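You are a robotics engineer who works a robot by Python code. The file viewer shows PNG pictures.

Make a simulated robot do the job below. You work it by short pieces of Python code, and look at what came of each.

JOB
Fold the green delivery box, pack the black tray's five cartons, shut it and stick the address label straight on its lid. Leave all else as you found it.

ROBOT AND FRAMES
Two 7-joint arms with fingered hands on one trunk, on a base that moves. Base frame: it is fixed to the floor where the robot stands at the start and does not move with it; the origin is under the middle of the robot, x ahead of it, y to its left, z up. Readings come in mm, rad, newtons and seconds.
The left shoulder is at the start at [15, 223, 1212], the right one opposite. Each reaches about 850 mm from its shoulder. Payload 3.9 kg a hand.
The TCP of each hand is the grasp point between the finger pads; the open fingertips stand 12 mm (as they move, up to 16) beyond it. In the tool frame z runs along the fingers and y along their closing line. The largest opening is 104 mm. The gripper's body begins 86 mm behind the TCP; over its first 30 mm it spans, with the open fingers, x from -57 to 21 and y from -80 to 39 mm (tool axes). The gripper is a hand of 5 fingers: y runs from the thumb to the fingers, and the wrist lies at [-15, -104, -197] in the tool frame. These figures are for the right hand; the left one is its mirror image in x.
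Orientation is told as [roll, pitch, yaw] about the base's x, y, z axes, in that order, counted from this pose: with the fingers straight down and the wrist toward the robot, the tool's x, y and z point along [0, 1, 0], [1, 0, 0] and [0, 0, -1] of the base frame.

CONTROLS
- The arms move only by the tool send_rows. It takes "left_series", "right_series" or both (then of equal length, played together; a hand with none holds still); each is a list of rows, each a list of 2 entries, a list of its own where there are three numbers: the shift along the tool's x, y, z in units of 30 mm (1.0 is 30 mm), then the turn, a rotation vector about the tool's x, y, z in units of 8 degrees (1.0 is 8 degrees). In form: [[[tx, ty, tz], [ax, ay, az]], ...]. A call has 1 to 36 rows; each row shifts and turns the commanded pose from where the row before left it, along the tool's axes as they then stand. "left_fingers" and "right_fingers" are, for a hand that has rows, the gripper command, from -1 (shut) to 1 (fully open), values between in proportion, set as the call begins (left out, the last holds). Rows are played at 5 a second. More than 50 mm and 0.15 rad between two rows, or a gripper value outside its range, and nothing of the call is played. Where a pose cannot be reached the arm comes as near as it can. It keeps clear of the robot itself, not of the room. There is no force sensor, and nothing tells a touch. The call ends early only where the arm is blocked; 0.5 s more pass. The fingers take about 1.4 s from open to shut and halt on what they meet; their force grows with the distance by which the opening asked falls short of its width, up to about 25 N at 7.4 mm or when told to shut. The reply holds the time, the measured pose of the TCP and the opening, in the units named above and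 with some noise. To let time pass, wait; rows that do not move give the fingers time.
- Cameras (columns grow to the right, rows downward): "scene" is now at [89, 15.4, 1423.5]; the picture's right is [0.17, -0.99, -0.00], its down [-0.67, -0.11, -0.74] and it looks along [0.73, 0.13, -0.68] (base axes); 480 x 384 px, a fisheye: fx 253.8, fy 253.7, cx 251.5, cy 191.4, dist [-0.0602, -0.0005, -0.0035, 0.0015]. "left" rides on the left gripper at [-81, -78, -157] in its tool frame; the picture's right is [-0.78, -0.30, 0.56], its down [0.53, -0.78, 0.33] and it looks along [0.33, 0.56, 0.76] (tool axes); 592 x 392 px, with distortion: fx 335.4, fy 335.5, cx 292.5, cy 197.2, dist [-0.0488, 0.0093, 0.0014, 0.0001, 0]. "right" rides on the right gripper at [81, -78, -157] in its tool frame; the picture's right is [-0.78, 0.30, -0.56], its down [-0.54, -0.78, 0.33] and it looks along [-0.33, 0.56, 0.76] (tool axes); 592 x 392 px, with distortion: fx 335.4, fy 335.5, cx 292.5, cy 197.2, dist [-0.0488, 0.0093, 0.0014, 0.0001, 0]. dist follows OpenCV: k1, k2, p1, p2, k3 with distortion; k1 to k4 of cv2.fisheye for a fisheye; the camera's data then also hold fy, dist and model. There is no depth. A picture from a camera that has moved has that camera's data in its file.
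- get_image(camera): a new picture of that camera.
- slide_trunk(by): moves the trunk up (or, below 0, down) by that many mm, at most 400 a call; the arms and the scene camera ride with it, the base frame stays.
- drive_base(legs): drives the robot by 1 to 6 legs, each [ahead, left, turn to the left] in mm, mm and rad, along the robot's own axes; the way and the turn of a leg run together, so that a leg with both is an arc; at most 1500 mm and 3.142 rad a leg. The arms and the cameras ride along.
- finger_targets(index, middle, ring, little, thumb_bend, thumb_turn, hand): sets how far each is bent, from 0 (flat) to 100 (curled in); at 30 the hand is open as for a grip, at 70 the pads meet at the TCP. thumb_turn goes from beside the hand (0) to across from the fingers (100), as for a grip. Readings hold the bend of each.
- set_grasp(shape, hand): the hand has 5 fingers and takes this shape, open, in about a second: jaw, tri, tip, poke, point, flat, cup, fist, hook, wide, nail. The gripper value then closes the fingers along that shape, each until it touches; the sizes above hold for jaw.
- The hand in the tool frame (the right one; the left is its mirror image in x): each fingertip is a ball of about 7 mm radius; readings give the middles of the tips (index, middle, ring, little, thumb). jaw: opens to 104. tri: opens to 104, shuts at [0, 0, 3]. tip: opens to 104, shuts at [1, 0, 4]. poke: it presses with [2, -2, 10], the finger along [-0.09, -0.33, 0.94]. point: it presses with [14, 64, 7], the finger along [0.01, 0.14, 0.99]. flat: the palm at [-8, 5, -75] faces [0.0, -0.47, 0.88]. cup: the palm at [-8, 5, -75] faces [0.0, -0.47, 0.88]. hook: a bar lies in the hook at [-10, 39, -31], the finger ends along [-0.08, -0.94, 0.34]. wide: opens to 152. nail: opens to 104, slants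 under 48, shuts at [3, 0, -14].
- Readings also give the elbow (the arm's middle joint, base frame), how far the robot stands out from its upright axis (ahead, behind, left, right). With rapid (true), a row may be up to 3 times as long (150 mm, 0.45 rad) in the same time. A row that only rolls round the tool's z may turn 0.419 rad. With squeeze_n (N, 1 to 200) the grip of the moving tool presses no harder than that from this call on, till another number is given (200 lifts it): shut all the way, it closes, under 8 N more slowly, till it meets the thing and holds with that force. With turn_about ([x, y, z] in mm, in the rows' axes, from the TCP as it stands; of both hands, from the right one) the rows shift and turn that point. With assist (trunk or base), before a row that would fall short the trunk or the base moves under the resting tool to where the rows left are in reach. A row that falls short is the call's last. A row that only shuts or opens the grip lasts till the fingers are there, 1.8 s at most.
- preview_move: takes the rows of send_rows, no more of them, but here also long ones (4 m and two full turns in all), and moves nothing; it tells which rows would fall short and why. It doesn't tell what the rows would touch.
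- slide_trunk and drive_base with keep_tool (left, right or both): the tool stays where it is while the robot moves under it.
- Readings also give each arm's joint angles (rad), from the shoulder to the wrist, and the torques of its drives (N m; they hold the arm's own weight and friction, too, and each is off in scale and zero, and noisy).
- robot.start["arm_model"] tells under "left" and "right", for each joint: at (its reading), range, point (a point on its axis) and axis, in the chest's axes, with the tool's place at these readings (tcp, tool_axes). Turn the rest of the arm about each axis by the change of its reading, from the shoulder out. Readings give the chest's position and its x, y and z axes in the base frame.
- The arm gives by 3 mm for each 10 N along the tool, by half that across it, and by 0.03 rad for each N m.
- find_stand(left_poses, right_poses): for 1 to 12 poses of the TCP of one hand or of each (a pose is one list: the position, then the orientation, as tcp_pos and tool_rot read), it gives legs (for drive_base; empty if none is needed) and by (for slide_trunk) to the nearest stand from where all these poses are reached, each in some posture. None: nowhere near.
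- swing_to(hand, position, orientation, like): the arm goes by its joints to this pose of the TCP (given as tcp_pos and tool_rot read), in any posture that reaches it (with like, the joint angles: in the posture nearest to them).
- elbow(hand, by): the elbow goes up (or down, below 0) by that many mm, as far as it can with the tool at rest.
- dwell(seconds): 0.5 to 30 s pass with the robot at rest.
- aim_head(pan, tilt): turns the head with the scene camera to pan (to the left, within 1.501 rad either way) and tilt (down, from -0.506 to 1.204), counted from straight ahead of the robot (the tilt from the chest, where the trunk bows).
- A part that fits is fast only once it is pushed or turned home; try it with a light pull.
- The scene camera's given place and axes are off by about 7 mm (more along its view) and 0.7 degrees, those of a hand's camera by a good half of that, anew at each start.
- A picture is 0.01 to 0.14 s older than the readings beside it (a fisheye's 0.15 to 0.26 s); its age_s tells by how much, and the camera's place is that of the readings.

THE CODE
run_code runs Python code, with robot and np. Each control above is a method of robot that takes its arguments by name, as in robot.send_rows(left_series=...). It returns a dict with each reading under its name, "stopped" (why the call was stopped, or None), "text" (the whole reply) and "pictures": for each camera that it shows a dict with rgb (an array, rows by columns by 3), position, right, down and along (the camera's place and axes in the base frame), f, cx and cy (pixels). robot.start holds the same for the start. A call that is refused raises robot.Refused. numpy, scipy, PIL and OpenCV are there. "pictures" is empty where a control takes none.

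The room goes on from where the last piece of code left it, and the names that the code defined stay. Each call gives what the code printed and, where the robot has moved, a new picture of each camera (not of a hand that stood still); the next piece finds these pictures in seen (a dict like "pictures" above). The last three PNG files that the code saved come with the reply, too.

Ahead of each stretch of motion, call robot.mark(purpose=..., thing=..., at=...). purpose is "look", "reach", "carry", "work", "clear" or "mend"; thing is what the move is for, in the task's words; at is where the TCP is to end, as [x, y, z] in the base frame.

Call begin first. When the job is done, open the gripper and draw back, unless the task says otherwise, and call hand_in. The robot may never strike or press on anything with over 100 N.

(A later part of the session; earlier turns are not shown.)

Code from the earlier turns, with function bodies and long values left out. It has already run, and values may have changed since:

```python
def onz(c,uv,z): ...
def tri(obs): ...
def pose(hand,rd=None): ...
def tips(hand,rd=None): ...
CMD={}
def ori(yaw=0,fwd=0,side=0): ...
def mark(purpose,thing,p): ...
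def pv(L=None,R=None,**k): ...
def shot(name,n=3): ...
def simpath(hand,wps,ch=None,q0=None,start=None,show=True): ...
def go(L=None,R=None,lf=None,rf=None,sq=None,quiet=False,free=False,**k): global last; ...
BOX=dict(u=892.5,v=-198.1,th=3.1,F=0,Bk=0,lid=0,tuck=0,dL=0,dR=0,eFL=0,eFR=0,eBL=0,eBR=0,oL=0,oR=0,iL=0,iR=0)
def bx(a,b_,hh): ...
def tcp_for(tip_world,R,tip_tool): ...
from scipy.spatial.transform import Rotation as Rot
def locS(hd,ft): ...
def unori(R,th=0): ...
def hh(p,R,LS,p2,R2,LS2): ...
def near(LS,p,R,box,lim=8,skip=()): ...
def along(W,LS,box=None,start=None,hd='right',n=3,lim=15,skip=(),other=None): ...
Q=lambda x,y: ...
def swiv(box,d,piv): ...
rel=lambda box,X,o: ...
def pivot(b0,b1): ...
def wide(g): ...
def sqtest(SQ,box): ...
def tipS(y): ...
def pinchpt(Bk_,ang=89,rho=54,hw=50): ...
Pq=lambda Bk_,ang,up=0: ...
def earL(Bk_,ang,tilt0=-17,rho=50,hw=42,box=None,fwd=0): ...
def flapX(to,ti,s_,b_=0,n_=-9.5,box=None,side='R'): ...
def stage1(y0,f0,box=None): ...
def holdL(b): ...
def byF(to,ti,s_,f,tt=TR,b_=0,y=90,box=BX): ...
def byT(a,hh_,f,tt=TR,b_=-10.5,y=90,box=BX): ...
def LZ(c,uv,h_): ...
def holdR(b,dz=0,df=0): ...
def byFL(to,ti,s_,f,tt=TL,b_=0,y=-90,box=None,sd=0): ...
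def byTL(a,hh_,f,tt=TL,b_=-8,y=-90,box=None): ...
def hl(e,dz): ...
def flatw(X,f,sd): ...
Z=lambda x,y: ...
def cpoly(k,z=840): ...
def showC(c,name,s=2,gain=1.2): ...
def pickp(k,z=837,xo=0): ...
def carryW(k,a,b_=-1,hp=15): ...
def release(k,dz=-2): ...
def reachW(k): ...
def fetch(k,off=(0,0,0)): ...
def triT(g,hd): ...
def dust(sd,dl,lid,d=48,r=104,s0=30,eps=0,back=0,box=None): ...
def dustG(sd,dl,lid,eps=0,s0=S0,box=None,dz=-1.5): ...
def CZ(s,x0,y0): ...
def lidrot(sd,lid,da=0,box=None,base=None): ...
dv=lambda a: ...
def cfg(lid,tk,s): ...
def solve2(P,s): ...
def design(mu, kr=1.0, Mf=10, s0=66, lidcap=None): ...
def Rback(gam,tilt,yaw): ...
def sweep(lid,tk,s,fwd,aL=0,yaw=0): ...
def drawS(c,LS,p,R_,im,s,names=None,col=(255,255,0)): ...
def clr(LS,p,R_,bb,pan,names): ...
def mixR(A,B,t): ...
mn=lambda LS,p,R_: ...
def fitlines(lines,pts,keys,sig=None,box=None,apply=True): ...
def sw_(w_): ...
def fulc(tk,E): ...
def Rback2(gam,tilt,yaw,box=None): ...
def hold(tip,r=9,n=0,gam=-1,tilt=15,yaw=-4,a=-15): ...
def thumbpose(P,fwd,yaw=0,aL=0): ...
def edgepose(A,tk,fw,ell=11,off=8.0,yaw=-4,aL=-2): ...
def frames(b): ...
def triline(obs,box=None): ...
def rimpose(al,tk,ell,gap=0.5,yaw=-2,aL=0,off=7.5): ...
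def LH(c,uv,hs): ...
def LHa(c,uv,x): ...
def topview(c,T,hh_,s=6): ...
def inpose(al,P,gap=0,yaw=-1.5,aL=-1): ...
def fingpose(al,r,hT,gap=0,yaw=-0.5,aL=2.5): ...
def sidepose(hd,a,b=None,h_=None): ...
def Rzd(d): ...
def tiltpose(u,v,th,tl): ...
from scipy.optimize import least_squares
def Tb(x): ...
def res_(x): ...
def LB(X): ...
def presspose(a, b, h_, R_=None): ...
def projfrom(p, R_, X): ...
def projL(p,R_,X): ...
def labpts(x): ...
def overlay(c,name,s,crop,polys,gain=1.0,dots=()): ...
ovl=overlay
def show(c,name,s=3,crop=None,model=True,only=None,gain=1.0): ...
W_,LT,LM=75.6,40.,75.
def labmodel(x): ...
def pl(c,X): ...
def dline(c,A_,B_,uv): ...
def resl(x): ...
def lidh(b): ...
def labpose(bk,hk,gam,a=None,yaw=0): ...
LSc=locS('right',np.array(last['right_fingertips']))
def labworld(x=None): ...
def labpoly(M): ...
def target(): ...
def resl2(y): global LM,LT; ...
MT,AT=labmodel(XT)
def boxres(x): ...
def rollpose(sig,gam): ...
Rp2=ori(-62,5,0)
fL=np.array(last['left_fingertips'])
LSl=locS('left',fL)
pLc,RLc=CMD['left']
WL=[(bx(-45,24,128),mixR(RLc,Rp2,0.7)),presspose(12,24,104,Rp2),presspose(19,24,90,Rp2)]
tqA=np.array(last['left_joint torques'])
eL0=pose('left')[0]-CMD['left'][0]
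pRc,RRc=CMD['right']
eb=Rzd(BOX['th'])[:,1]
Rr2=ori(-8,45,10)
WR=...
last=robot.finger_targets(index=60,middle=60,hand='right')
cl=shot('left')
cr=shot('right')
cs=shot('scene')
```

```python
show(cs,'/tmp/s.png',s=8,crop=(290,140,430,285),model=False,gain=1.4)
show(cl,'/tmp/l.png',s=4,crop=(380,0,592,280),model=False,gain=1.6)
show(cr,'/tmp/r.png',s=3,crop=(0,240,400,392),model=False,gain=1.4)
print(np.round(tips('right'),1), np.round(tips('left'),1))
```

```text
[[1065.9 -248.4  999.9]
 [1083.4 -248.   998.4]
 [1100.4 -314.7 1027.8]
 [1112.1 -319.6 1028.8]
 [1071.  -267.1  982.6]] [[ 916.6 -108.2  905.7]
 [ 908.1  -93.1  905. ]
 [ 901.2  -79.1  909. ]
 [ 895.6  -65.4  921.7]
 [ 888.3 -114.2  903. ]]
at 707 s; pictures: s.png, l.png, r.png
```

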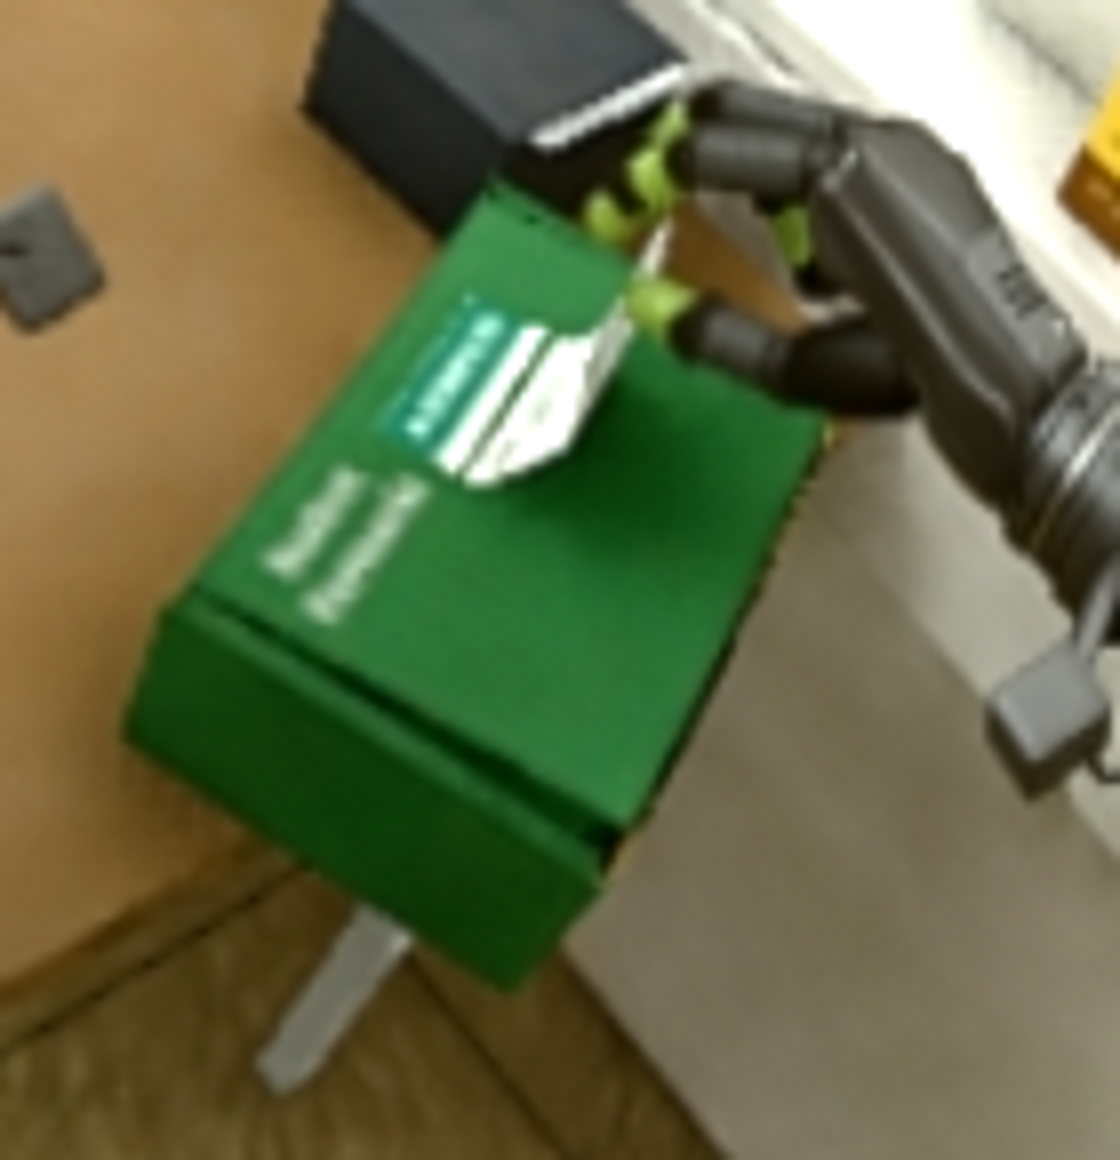

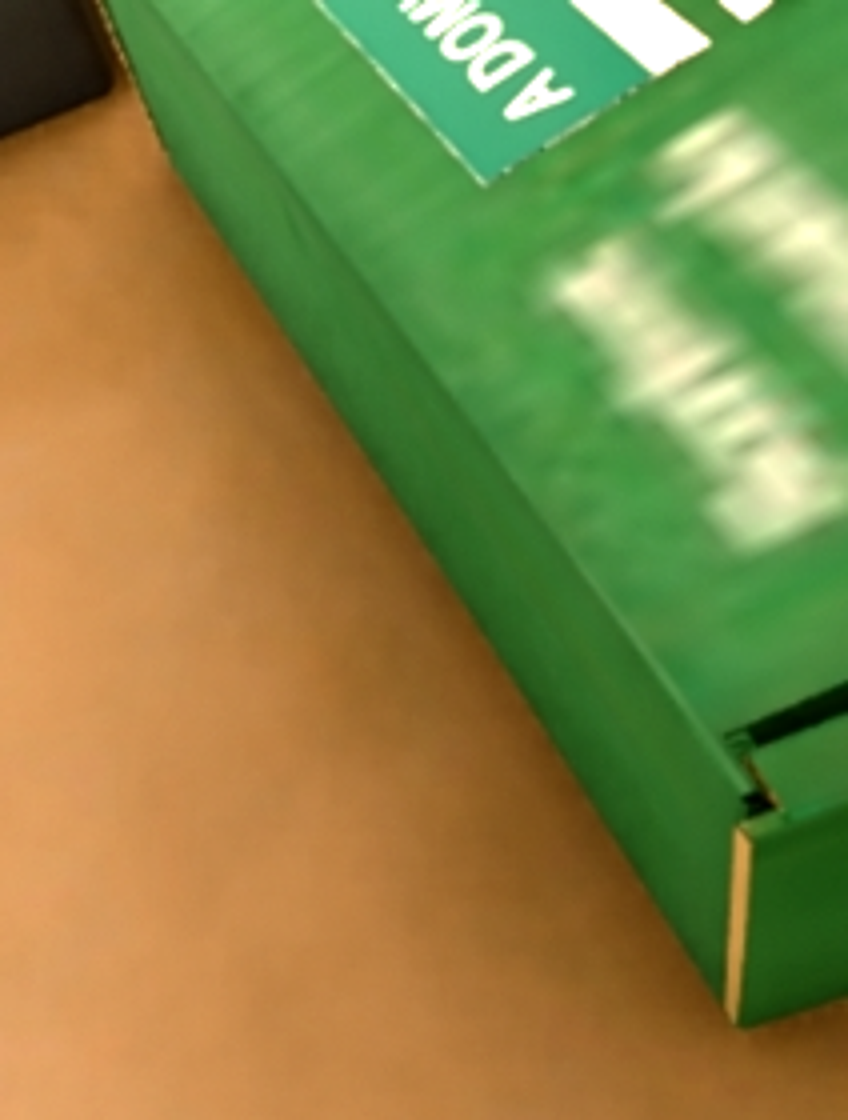

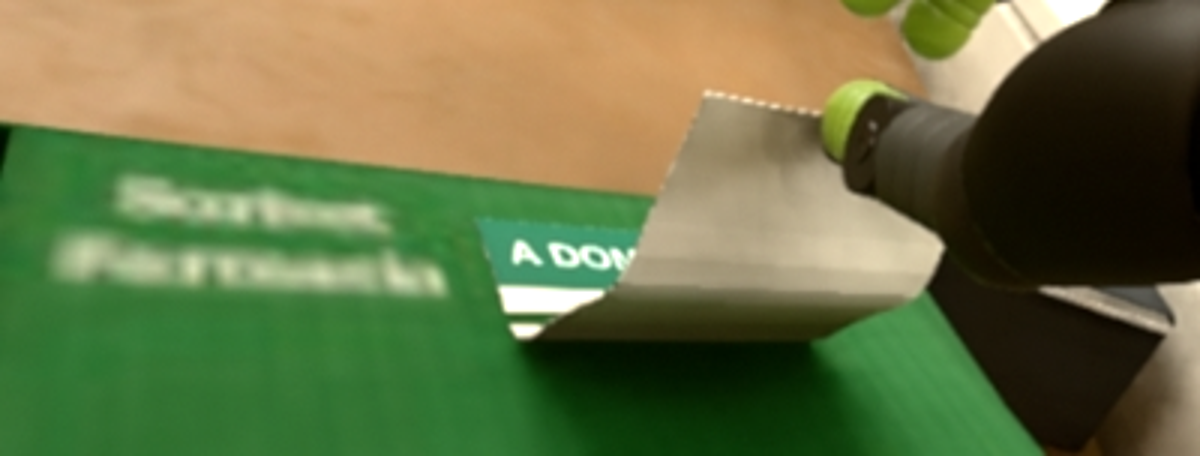

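```python
zs=CZ(8,290,140); zl=CZ(4,380,0); zr=CZ(3,0,240)
obs=[(cs,(-118,77,-1),zs(122,735)),(cs,(-118,77,81),zs(168,607)),(cs,(-118,-77,81),zs(603,880)),(cs,(-118,-77,-1),zs(513,993)),(cs,(118,77,81),zs(497,172)),(cs,(118,-77,81),zs(835,420)),
     (cl,(-116.5,77,80),zl(742,830)),(cl,(-116.5,77,-1),zl(733,1024)),(cl,(116.5,77,-1),zl(168,155)),(cr,(-107,75,80),zr(12,125))]
def res6(x,obs):
    R_=Tb(x); return np.concatenate([pl(c,x[:3]+R_@np.array(P,float))-np.array(uv) for c,P,uv in obs])
s_=least_squares(res6,[1060,-270,830,30,0,0],args=(obs,)); xb=s_.x; print(np.round(xb,1),np.round(s_.fun,1))
for P in ((-118,77,-1),(118,77,-1),(-118,-77,-1),(118,-77,-1),(0,15,30),(19,19,80)): print(P,np.round(xb[:3]+Tb(xb)@np.array(P,float),1))
print('thumb in box',np.round(Tb(xb).T@(tips('right')[4]-xb[:3]),1))
print('label tab corner',tri([(cr,zr(705,93)),(cs,zs(572,445))]))
print(last['right_joint torques'],last['right_bend'])
```

```text
[1060.2 -270.8  822.3   19.6    0.    -0.9] [-0.1  0.5 -0.  -1.3  0.4  0.3 -0.3  0.6  0.4 -0.2  2.5 -4.4  1.1  0.3 -1.6  0.3  1.4  1.2  0.4  0.1]
(-118, 77, -1) [ 923.3 -237.8  819.3]
(118, 77, -1) [1145.6 -158.8  823.2]
(-118, -77, -1) [ 974.9 -382.9  819.5]
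(118, -77, -1) [1197.2 -303.9  823.3]
(0, 15, 30) [1054.7 -256.8  852.3]
(19, 19, 80) [1070.5 -246.9  902.6]
thumb in box [ 14.   -0.3 160. ]
label tab corner (array([1025.1, -287.1,  975.8]), [array([-25.9,  10.6]), array([ 3.2, -4.6])])
[9.38, 5.42, 9.19, 2.05, -0.19, 0.69, 0.06] [60.0, 60.0, 100.0, 100.0, 73.0, 100.0]
at 707 s; pictures: none, as the robot has not moved
```

```python
BOX.update(u=xb[0],v=xb[1],th=xb[3])
show(cs,'/tmp/s.png',s=24,crop=(334,158,382,206),model=False,gain=0.85)
show(cr,'/tmp/r.png',s=7,crop=(150,250,330,370),model=False,gain=1.3)
for uv in (zl(486,186),zl(318,0),zl(710,45),zl(745,22)):
    print(np.round(LB(onz(cl,uv,822+80)[0]),1))
for uv in (zr(478,218),zr(520,340),zr(812,342),zr(650,232)):
    print(np.round(LB(onz(cr,uv,822+80)[0]),1))
```

```text
[-18.5  57.   80. ]
[37.4 57.  80. ]
[-15.9  26.1  80. ]
[-15.4  21.5  80. ]
[-19.6  59.9  80. ]
[-17.1  24.7  80. ]
[60.5 24.7 80. ]
[26.1 60.3 80. ]
at 707 s; pictures: s.png, r.png
```

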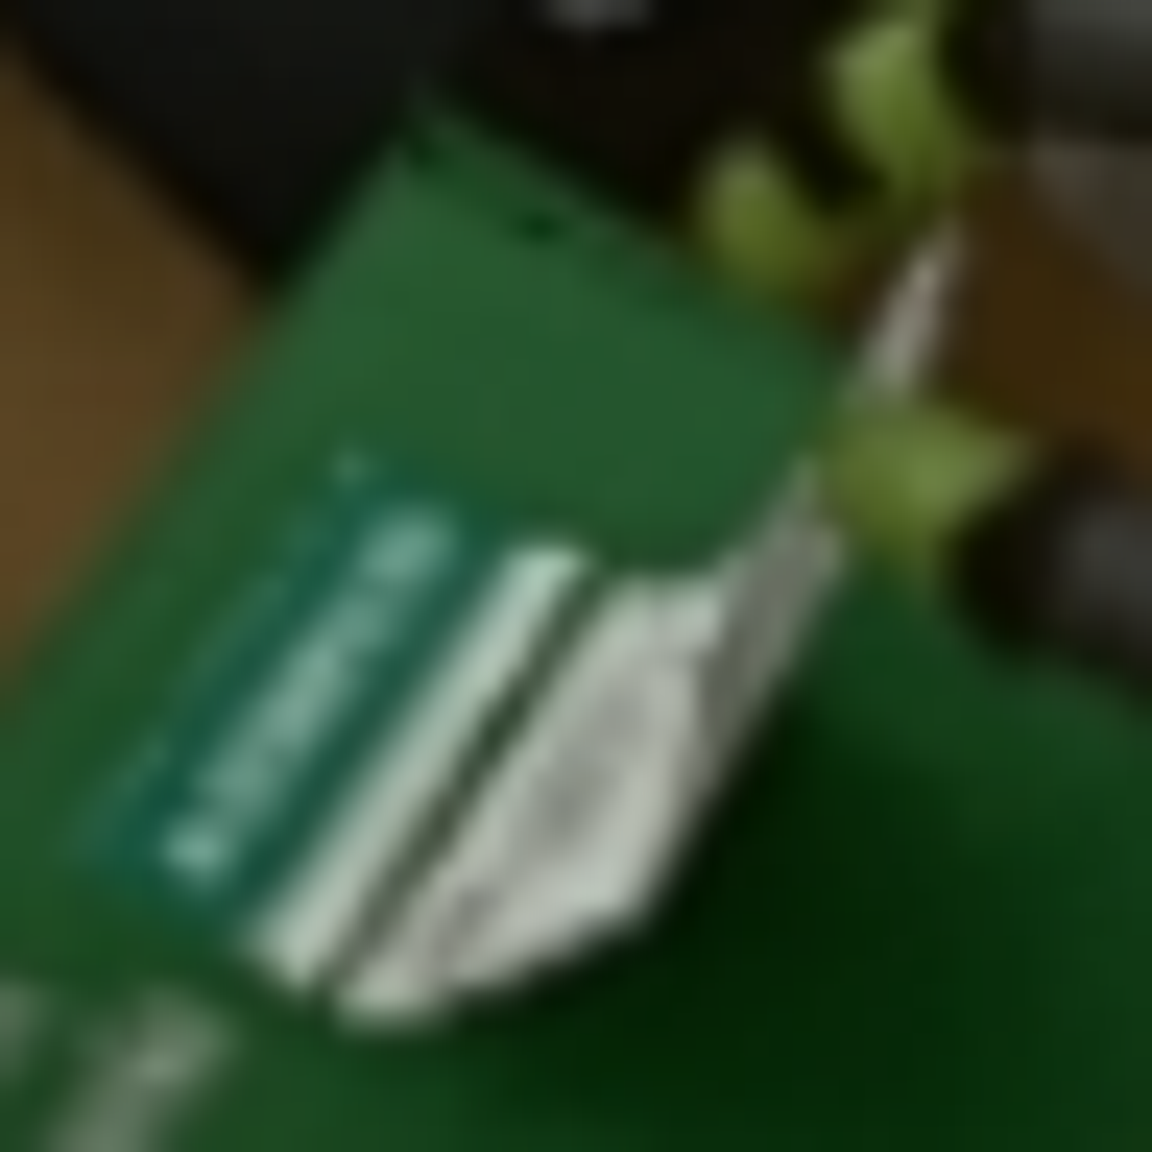

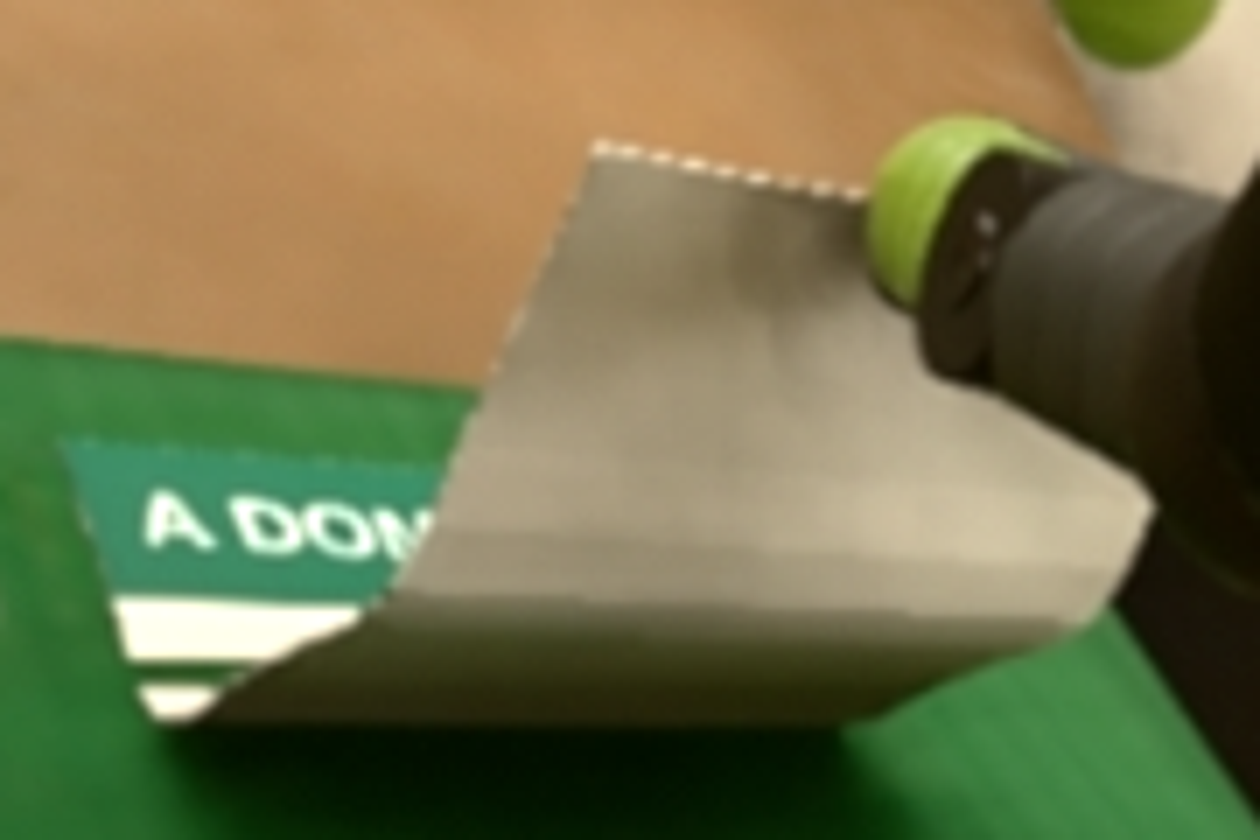

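```python
zs=CZ(24,334,158); zr=CZ(7,150,250)
def chain(x,L1=38.3):
    s2,s1=np.radians(x[0]),np.radians(x[1]); k2=np.array([19.,19.2,79.5]); k1=k2+38.3*np.array([0,-np.cos(s2),np.sin(s2)]); n=k1+L1*np.array([0,-np.cos(s1),np.sin(s1)])
    M={}
    for nm,P in (('k2',k2),('k1',k1),('n',n)):
        for s,sg in (('l',-1),('r',1),('',0)): M[nm+s]=P+[sg*W_/2,0,0]
    return M
def resc(x):
    M={k:bx(*v)+x[2:5] for k,v in chain(x).items()}
    return np.concatenate([pl(cr,M['nl'])-zr(595,148),0.5*(pl(cr,M['k1l'])-zr(385,610)),0.5*(pl(cr,M['k2l'])-zr(165,722)),[dline(cr,M['nl'],M['nr'],zr(860,195))],0.3*(pl(cr,M['k1r'])-zr(1130,590)),
       pl(cs,M['nr'])-zs(958,210),0.5*(pl(cs,M['k1l'])-zs(635,918)),0.5*(pl(cs,M['k2l'])-zs(370,1030)),x[2:5]/1.5])
s_=least_squares(resc,[45,90,0,0,0]); print(np.round(s_.x,1),np.round(s_.fun,1))
Mc=chain(s_.x); print({k:np.round(v,1) for k,v in Mc.items() if k in('k1','n')}); print('thumb',np.round(LB(tips('right')[4]-s_.x[2:5]),1))
M={k:bx(*v)+s_.x[2:5] for k,v in Mc.items()}
ovl(cr,'/tmp/r.png',7,(150,250,330,370),[([M[k] for k in ('nl','k1l','k2l','k2r','k1r','nr')],(255,0,0))],gain=1.3,dots=[tips('right')[4]])
ovl(cs,'/tmp/s.png',24,(334,158,382,206),[([M[k] for k in ('nl','k1l','k2l','k2r','k1r','nr')],(255,0,0))],gain=0.9,dots=[tips('right')[4]])
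```

```text
[62.2 99.8 -0.8  1.3  2.8] [-0.1  0.   0.8 -1.  -0.1  1.3 -0.4 -1.7  1.5 -0.3 -0.6 -0.  -0.6  0.4 -0.4 -0.5  0.8  1.9]
{'k1': array([ 19. ,   1.3, 113.4]), 'n': array([ 19. ,   7.9, 151.1])}
thumb [ 11.7  -1.6 157.7]
at 707 s; pictures: r.png, s.png
```

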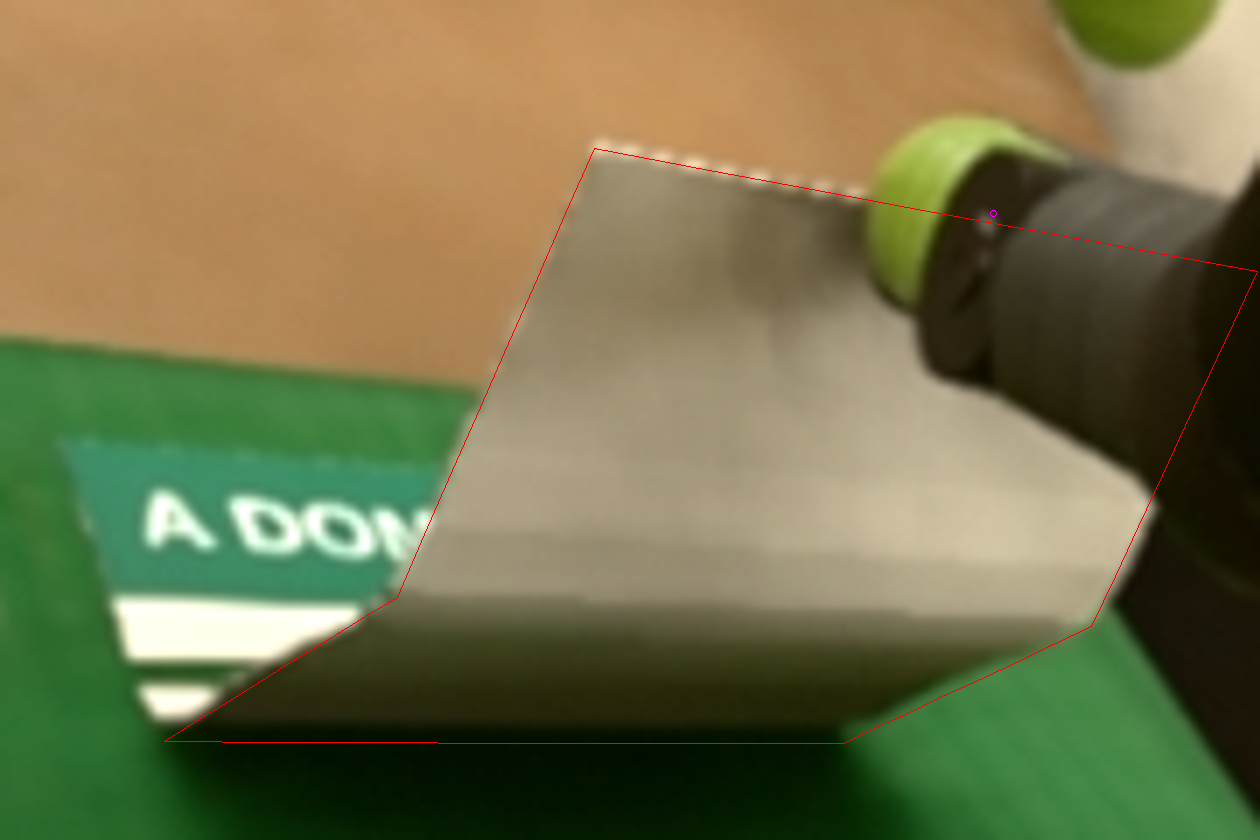

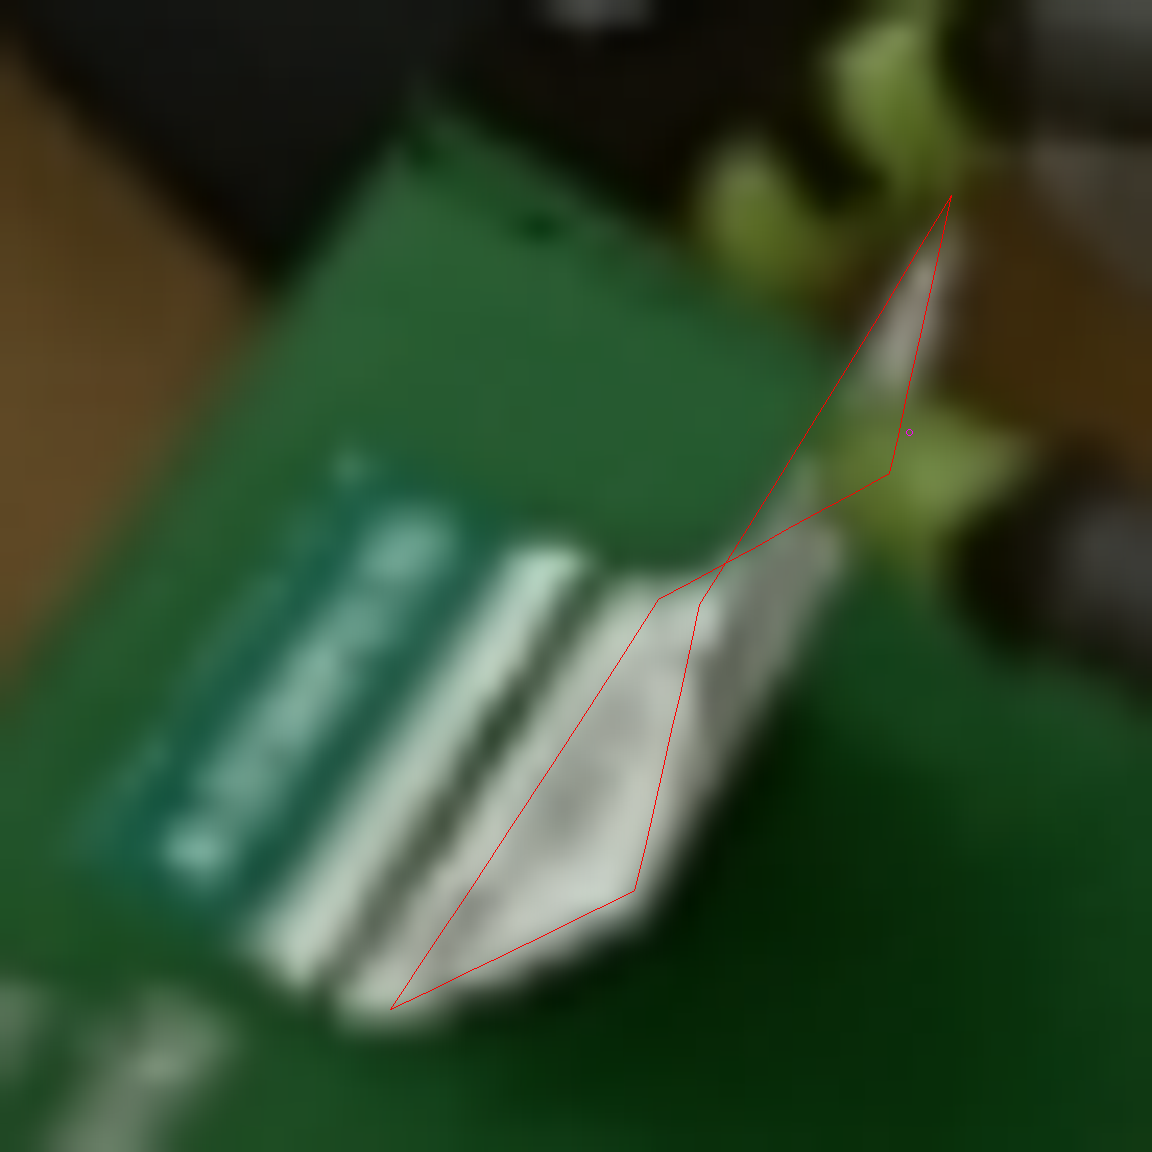

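```python
pR_,RR_=pose('right'); l_=RR_@AT[:,0]; print('yaw of a rigidly held label',np.degrees(np.arctan2(-l_[1],-l_[0])),'roll',np.degrees(np.arcsin(l_[2])))
print(last['right_fingertips'])
pRc,RRc=CMD['right']
mark('mend','address label',pRc+[-4,7,14])
go(R=[(pRc+[-4,7,14],RRc)],v=5)
cl=shot('left'); cr=shot('right'); cs=shot('scene')
show(cs,'/tmp/s.png',s=8,crop=(290,140,430,285),model=True,gain=1.4,only=['lid','oL','F'])
show(cr,'/tmp/r.png',s=2,model=False,gain=1.3)
```

```text
yaw of a rigidly held label 8.732018034229688 roll 21.090371192007076
[[7.1, 19.2, 4.3], [-10.5, 20.3, 4.2], [-24.6, -3.9, -65.2], [-36.2, -5.4, -70.3], [-0.6, -5.6, 2.6]]
right at [1066.5 -258.4 1002.9] err [ 0.5 -0.4 -1.1] rot err [-0.   0.4 -0.1] w 12.3 elbow [1092.8 -760.5 1164.8] tq [10.45, 5.43, 8.93, 1.84, -0.01, 0.63, -0.03]
at 709 s; pictures: scene, right, s.png, r.png
```

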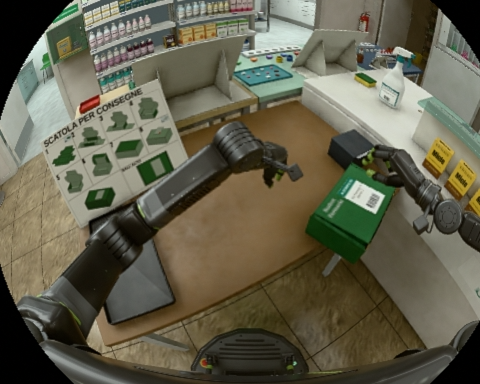

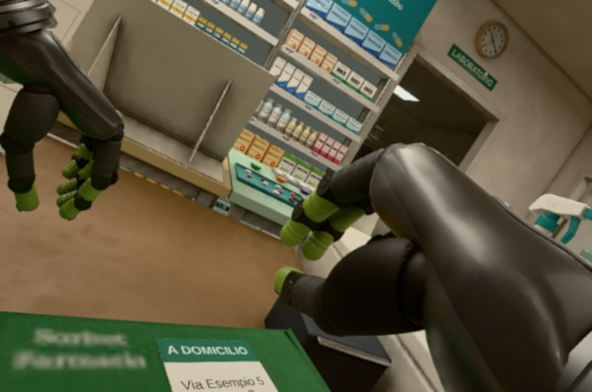

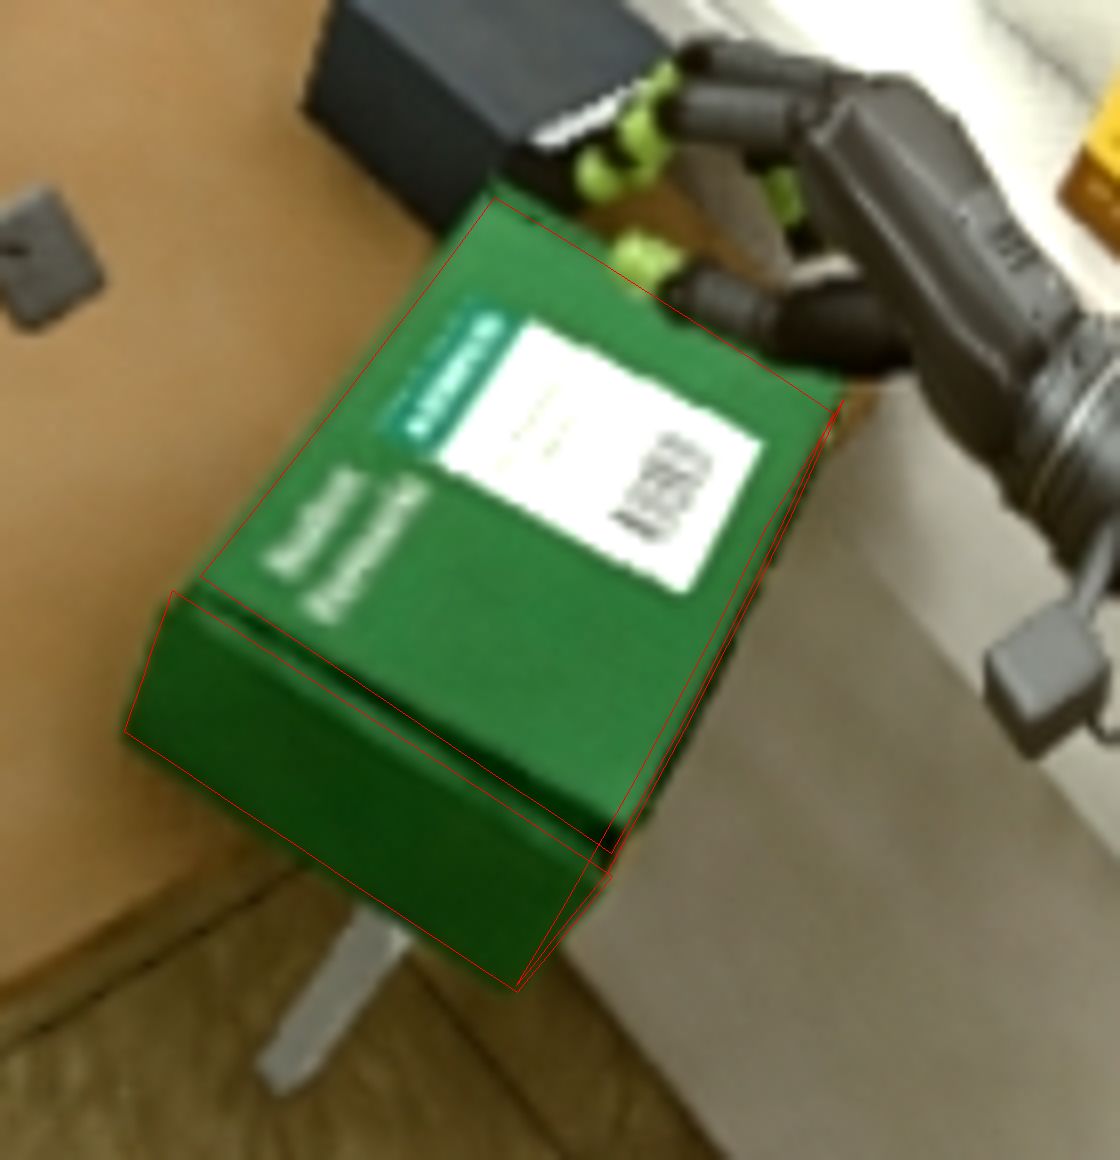

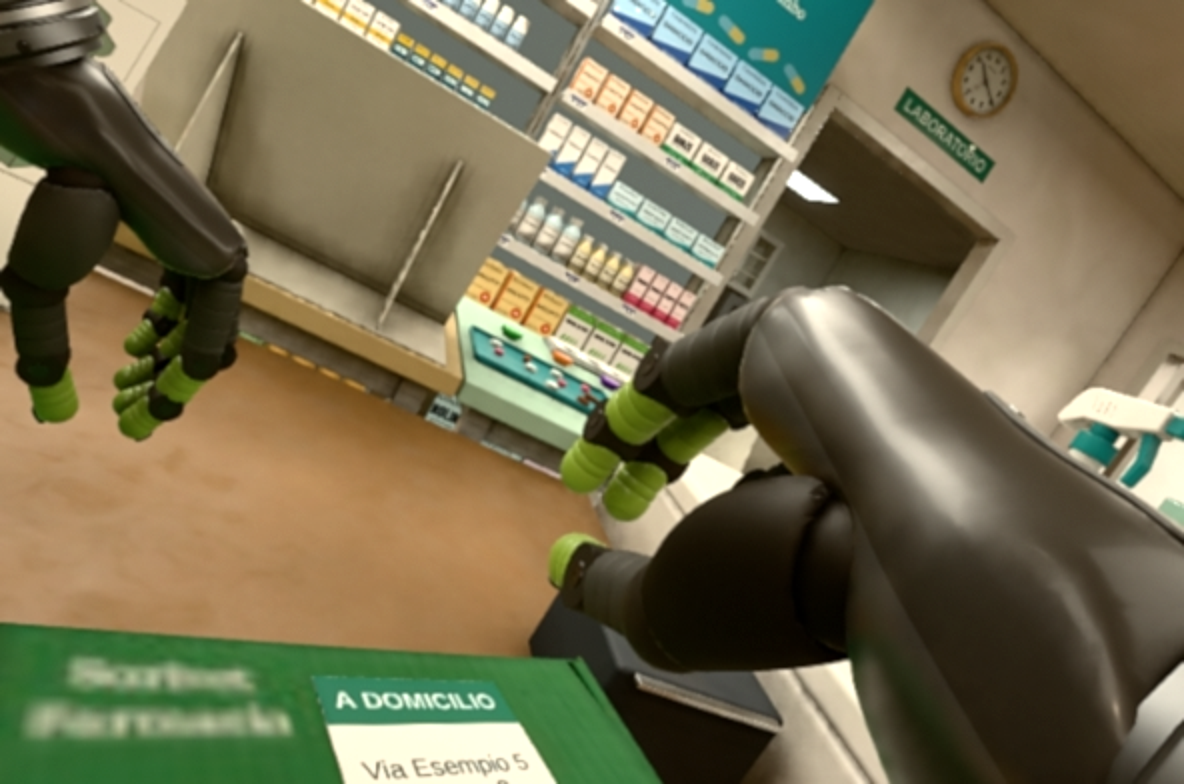

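```python
BOX.update(u=1060.2,v=-270.8,th=19.6,lid=89.9)
Rb=Rzd(BOX['th']); ea,eb,eh=Rb.T
def pushR(pit,toe=0):
    z_=eb*np.sin(np.radians(pit))-eh*np.cos(np.radians(pit)); y_=ea; return Rzd(toe)@np.column_stack([np.cross(y_,z_),y_,z_])
fO=triT(1,'right'); LSo=locS('right',fO)
Rpu=pushR(50,-3.0)
print(np.round([Rb.T@(Rpu@t) for t in fO],1), np.round(unori(Rpu,0)))
def pushpose(b,h_=36,a=0): return (tcp_for(bx(a,b,h_),Rpu,(fO[0]+fO[4])/2),Rpu)
pRc,RRc=CMD['right']
WR=[(bx(5,-70,165),mixR(RRc,Rpu,0.4)),(bx(2,-118,110),mixR(RRc,Rpu,0.85)),pushpose(-108,55),pushpose(-94)]
along(WR,LSo,hd='right',lim=22)
simpath('right',WR+[pushpose(-85+80),pushpose(-85+165)])
pLc,RLc=CMD['left']
WL=[(pLc+[0,0,20],RLc),(pLc+[0,0,42],RLc),(pLc+[0,0,55],RLc),(pLc+[0,0,60],RLc)]
print(pv(L=WL,R=WR,v=22,w=8))
B2=dict(BOX); B2['u'],B2['v']=(bx(0,165,0))[:2]; print(B2['u'],B2['v'],near(LSo,*pushpose(80),B2,lim=30))
```

```text
[[ 59.4   5.4   4.6]
 [ 58.8  -5.8  -9.5]
 [-10.3 -57.   15.6]
 [-11.7 -69.7  11.2]
 [-59.3   5.   -1.6]] [-73.   0.  50.]
* [ 10.  10. 182.] {} 
  [  8. -17. 176.] {} 
  [  7. -43. 171.] {} 
* [  5. -70. 165.] {} 
  [  4. -86. 147.] {} 
  [   3. -102.  128.] {} 
* [   2. -118.  110.] {} 
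  [   1. -116.   91.] {} 
  [   1. -115.   72.] {} 
* [  -0. -113.   53.] {} 
  [  -0. -109.   47.] {'F': (19.4, 'Ttip')} 
  [  -0. -104.   41.] {'F': (14.7, 'Ttip')} 
* [ -0. -99.  34.] {'F': (10.0, 'Ttip'), 'tuck': (20.1, 'Itip')} 
right [1088.4 -335.1  987. ] err 0/0 worst 0 elbow [1063. -814. 1201.] wrist [1069. -545. 1061.] q [1.01, 1.75, -1.5, 2.25, 2.23, 0.35, -0.3]
right [1101.7 -381.3  932. ] err 0/0 worst 0 elbow [1057. -820. 1211.] wrist [1053. -573. 1035.] q [0.91, 1.79, -1.57, 2.28, 2.61, 0.48, -0.18]
right [1098.2 -377.4  875.5] err 0/0 worst 0 elbow [1077. -794. 1182.] wrist [1044. -561.  991.] q [0.88, 1.65, -1.65, 2.21, 2.65, 0.59, -0.08]
right [1093.5 -364.3  856.5] err 0/0 worst 0 elbow [1086. -777. 1165.] wrist [1039. -548.  972.] q [0.87, 1.58, -1.66, 2.17, 2.63, 0.63, -0.07]
right [1063.6 -280.4  856.5] err 0/0 worst 0 elbow [1119. -674. 1161.] wrist [1009. -464.  972.] q [1.57, 1.24, -2.34, 2.14, 2.83, 0.86, -0.05]
right [1035.1 -200.3  856.5] err 10/4 worst 10 elbow [1118. -568. 1170.] wrist [ 990. -399.  953.] q [1.64, 0.91, -2.46, 2.0, 2.83, 0.97, 0.2]
13 rows: ['every row is in reach']
every row is in reach
left fingertips at the last pose, as now bent (base frame): [[911.0, 158.0, 966.0], [899.0, 169.0, 966.0], [888.0, 181.0, 970.0], [878.0, 193.0, 982.0], [886.0, 143.0, 963.0]]
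right fingertips at the last pose, as now bent (base frame): [[1165.0, -22.0, 857.0], [1171.0, -31.0, 844.0], [1185.0, -96.0, 878.0], [1189.0, -107.0, 873.0], [1146.0, -41.0, 853.0]]
1004.850490991208 -115.36052029009605 {'base': (24.2, 'Mtip'), 'F': (1.0, 'Ttip'), 'lid': (24.9, 'Id'), 'tuck': (11.4, 'Itip'), 'table': (20, 'Mtip')}
at 709 s; pictures: scene
```

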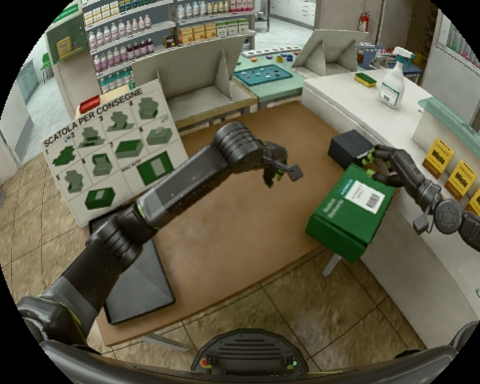

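```python
print(pv(R=WR+[pushpose(-5),pushpose(80)],v=22,w=8))
```

```text
21 rows: ['right hand would fall short: row 19, 20 (row 19: joint 3, 5 at its end (1 is at the shoulder); short by 12.0 mm and 0.017 rad; another posture of the arm reaches the last pose; with assist the robot looks for a place from which the rows are in reach)']
right hand would fall short: row 19, 20 (row 19: joint 3, 5 at its end (1 is at the shoulder); short by 12.0 mm and 0.017 rad; another posture of the arm reaches the last pose; with assist the robot looks for a place from which the rows are in reach)
right fingertips at the last pose, as now bent (base frame): [[1062.0, 118.0, 858.0], [1068.0, 109.0, 845.0], [1082.0, 44.0, 878.0], [1087.0, 33.0, 874.0], [1044.0, 99.0, 853.0]]
at 709 s; pictures: scene
```

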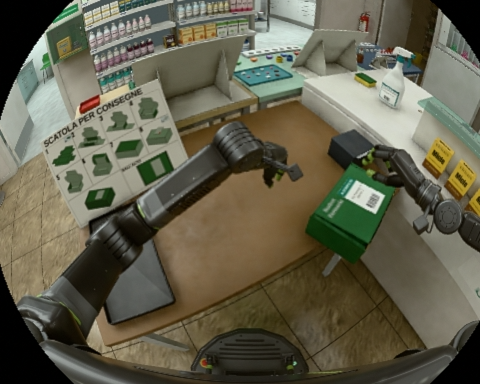

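```python
for pit,rl in ((50,18),(58,18),(42,18)):
    Rpu=Rot.from_rotvec(-np.radians(rl)*eb).as_matrix()@pushR(pit,-3.0)
    print(pit,rl,np.round([Rb.T@(Rpu@t) for t in fO[[0,1,4]]],1).tolist())
    WR=[(bx(5,-70,165),mixR(RRc,Rpu,0.4)),(bx(2,-118,112),mixR(RRc,Rpu,0.85)),pushpose(-108,60),pushpose(-94,41)]
    pv(R=WR+[pushpose(-5,41),pushpose(75,41)],v=22,w=8)
```

```text
50 18 [[55.0, 5.4, 22.8], [58.8, -5.8, 9.2], [-55.9, 5.0, -19.9]]
20 rows: ['every row is in reach']
58 18 [[54.6, 4.6, 23.8], [59.0, -4.5, 8.9], [-56.0, 5.2, -19.6]]
20 rows: ['every row is in reach']
42 18 [[55.4, 5.9, 21.6], [58.6, -7.1, 9.6], [-55.9, 4.8, -20.1]]
20 rows: ['every row is in reach']
at 709 s; pictures: scene
```

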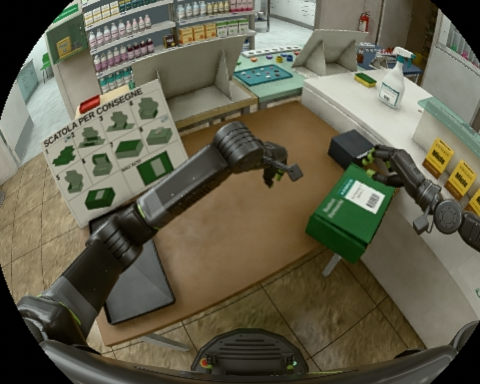

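```python
Rpu=Rot.from_rotvec(-np.radians(18)*eb).as_matrix()@pushR(50,-3.0)
WR=[(bx(5,-70,168),mixR(RRc,Rpu,0.4)),(bx(2,-120,115),mixR(RRc,Rpu,0.85)),pushpose(-110,60),pushpose(-95,41)]
along(WR,LSo,hd='right',lim=16)
mark('mend','green delivery box',WR[-1][0])
go(L=WL,R=WR,rf=1,sq=200,v=22,w=8)
print(np.round([LB(t) for t in tips('right')],1))
cs=shot('scene'); cr=shot('right')
show(cs,'/tmp/s.png',s=8,crop=(290,140,430,285),model=True,gain=1.4,only=['lid','oL','F'])
show(cr,'/tmp/r.png',s=2,model=True,gain=1.3,only=['lid','oL','F'])
```

```text
* [ 10.  10. 182.] {} 
  [  8. -17. 177.] {} 
  [  7. -43. 173.] {} 
* [  5. -70. 168.] {} 
  [  4. -87. 150.] {} 
  [   3. -103.  133.] {} 
* [   2. -120.  115.] {} 
  [   1. -118.   96.] {} 
  [   1. -117.   77.] {} 
* [   0. -115.   59.] {} 
  [   0. -110.   52.] {} 
  [   0. -105.   46.] {} 
* [   0. -100.   40.] {'F': (10.9, 'Ttip'), 'tuck': (15.2, 'Itip')} 
left at [ 903.7 -108.3  969. ] err [ 0.6  0.9 -0.7] rot err [-0.2 -0.1 -0.1] w 10.7 elbow [ 516.5 -142.2 1019.5] tq [16.45, -0.28, 5.13, 2.86, -0.43, 0.65, 0.08]
right at [1095.4 -368.1  858.5] err [ 1.1 -3.  -3. ] rot err [ 0.2  0.3 -0. ] w 97.3 elbow [1091.4 -762.3 1149.5] tq [7.71, 7.95, 5.97, 3.06, -1.0, 0.32, 0.0]
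[[  53.8  -98.7   59.1]
 [  59.3 -110.    45.3]
 [ -14.6 -160.5   48.4]
 [ -15.3 -172.9   42.7]
 [ -56.   -98.8   16.9]]
at 713 s; pictures: scene, right, left, s.png, r.png
```

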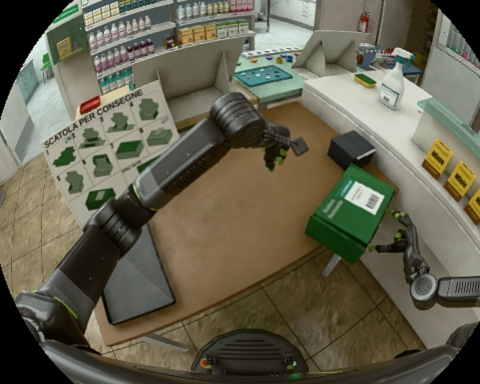

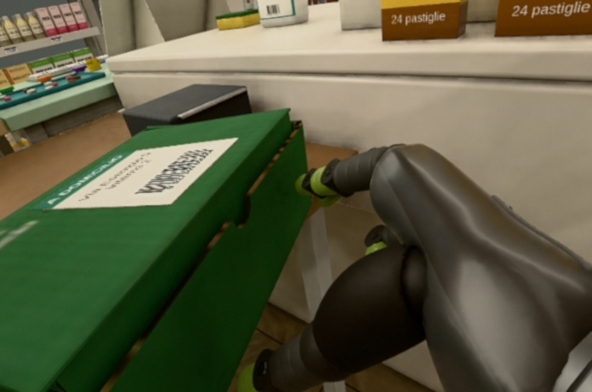

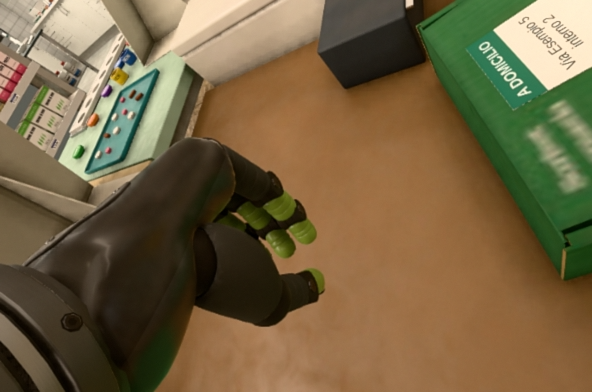

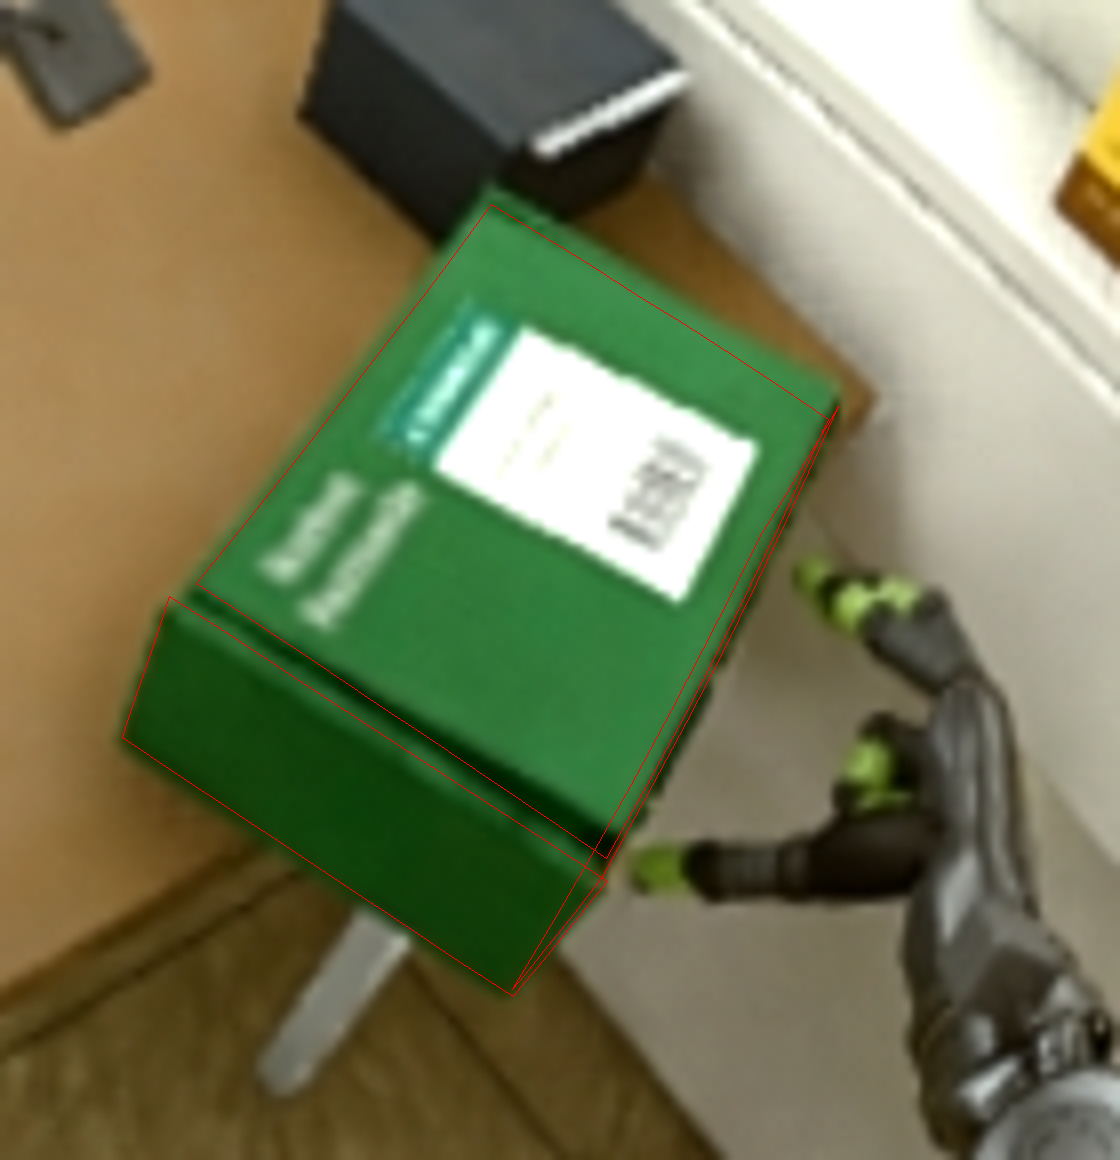

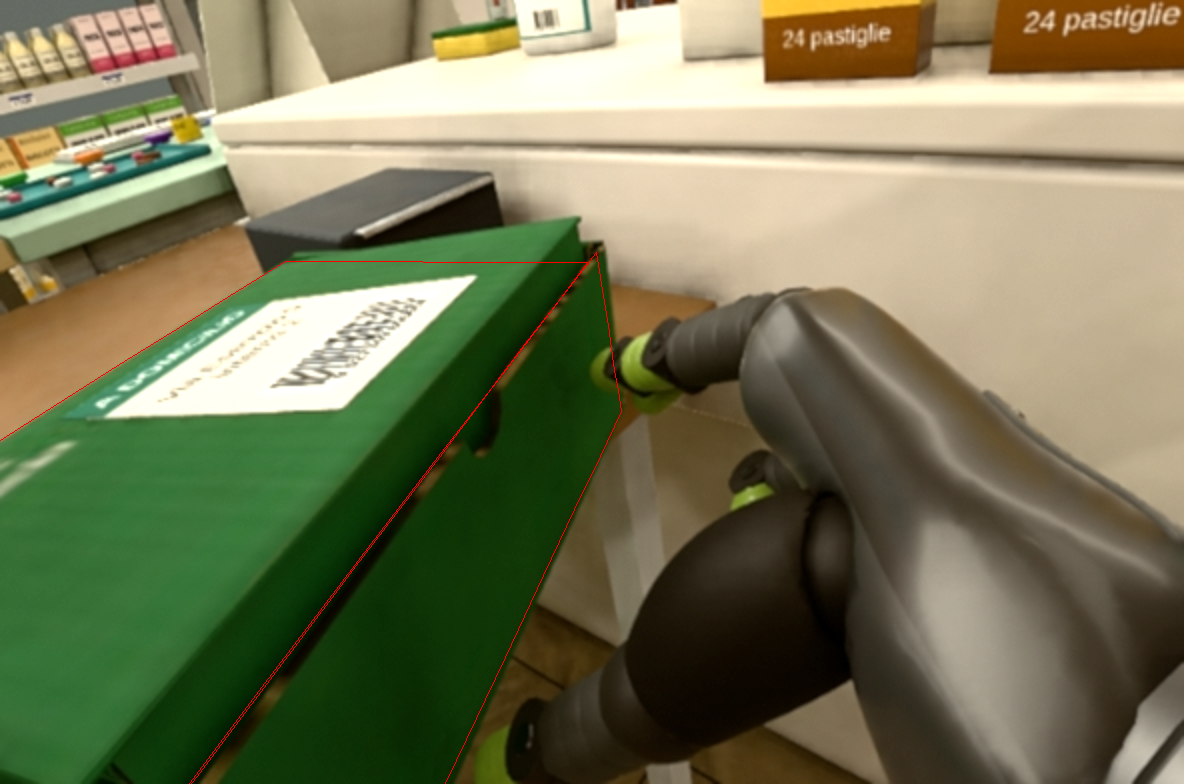

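```python
WR=[pushpose(-78,45),pushpose(-5,45),pushpose(78,45)]
print(pv(R=WR,v=15,w=8))
mark('mend','green delivery box',WR[-1][0])
go(R=WR,v=15,w=8)
T_=np.array([LB(t) for t in tips('right')]); print(np.round(T_,1))
c_=bx(0,(T_[0,1]+T_[4,1])/2+85,0); BOX.update(u=c_[0],v=c_[1],lid=82.5)
cs=shot('scene'); cr=shot('right'); cl=shot('left')
show(cs,'/tmp/s.png',s=8,crop=(250,125,390,250),model=True,gain=1.3,only=['lid','oL','F'])
show(cr,'/tmp/r.png',s=2,model=True,gain=1.3,only=['lid','oL','F'])
show(cl,'/tmp/l.png',s=2,model=True,gain=1.3,only=['lid','oL','oR','F'])
```

```text
13 rows: ['every row is in reach']
every row is in reach
right fingertips at the last pose, as now bent (base frame): [[1091.0, 135.0, 887.0], [1102.0, 130.0, 874.0], [1073.0, 44.0, 877.0], [1079.0, 34.0, 872.0], [1003.0, 69.0, 846.0]]
right at [1037.7 -202.3  866.3] err [ 1.5 -0.3  0.8] rot err [ 0.   0.3 -0.1] w 97.4 elbow [1102.7 -625.1 1077.2] tq [15.25, 4.37, 7.83, 3.38, -1.23, 0.18, -0.07]
[[ 53.3  77.6  64.6]
 [ 60.5  65.4  53.1]
 [-13.4  15.   56.4]
 [-14.2   2.6  50.7]
 [-54.8  76.6  24.8]]
at 719 s; pictures: scene, right, s.png, r.png, l.png
```

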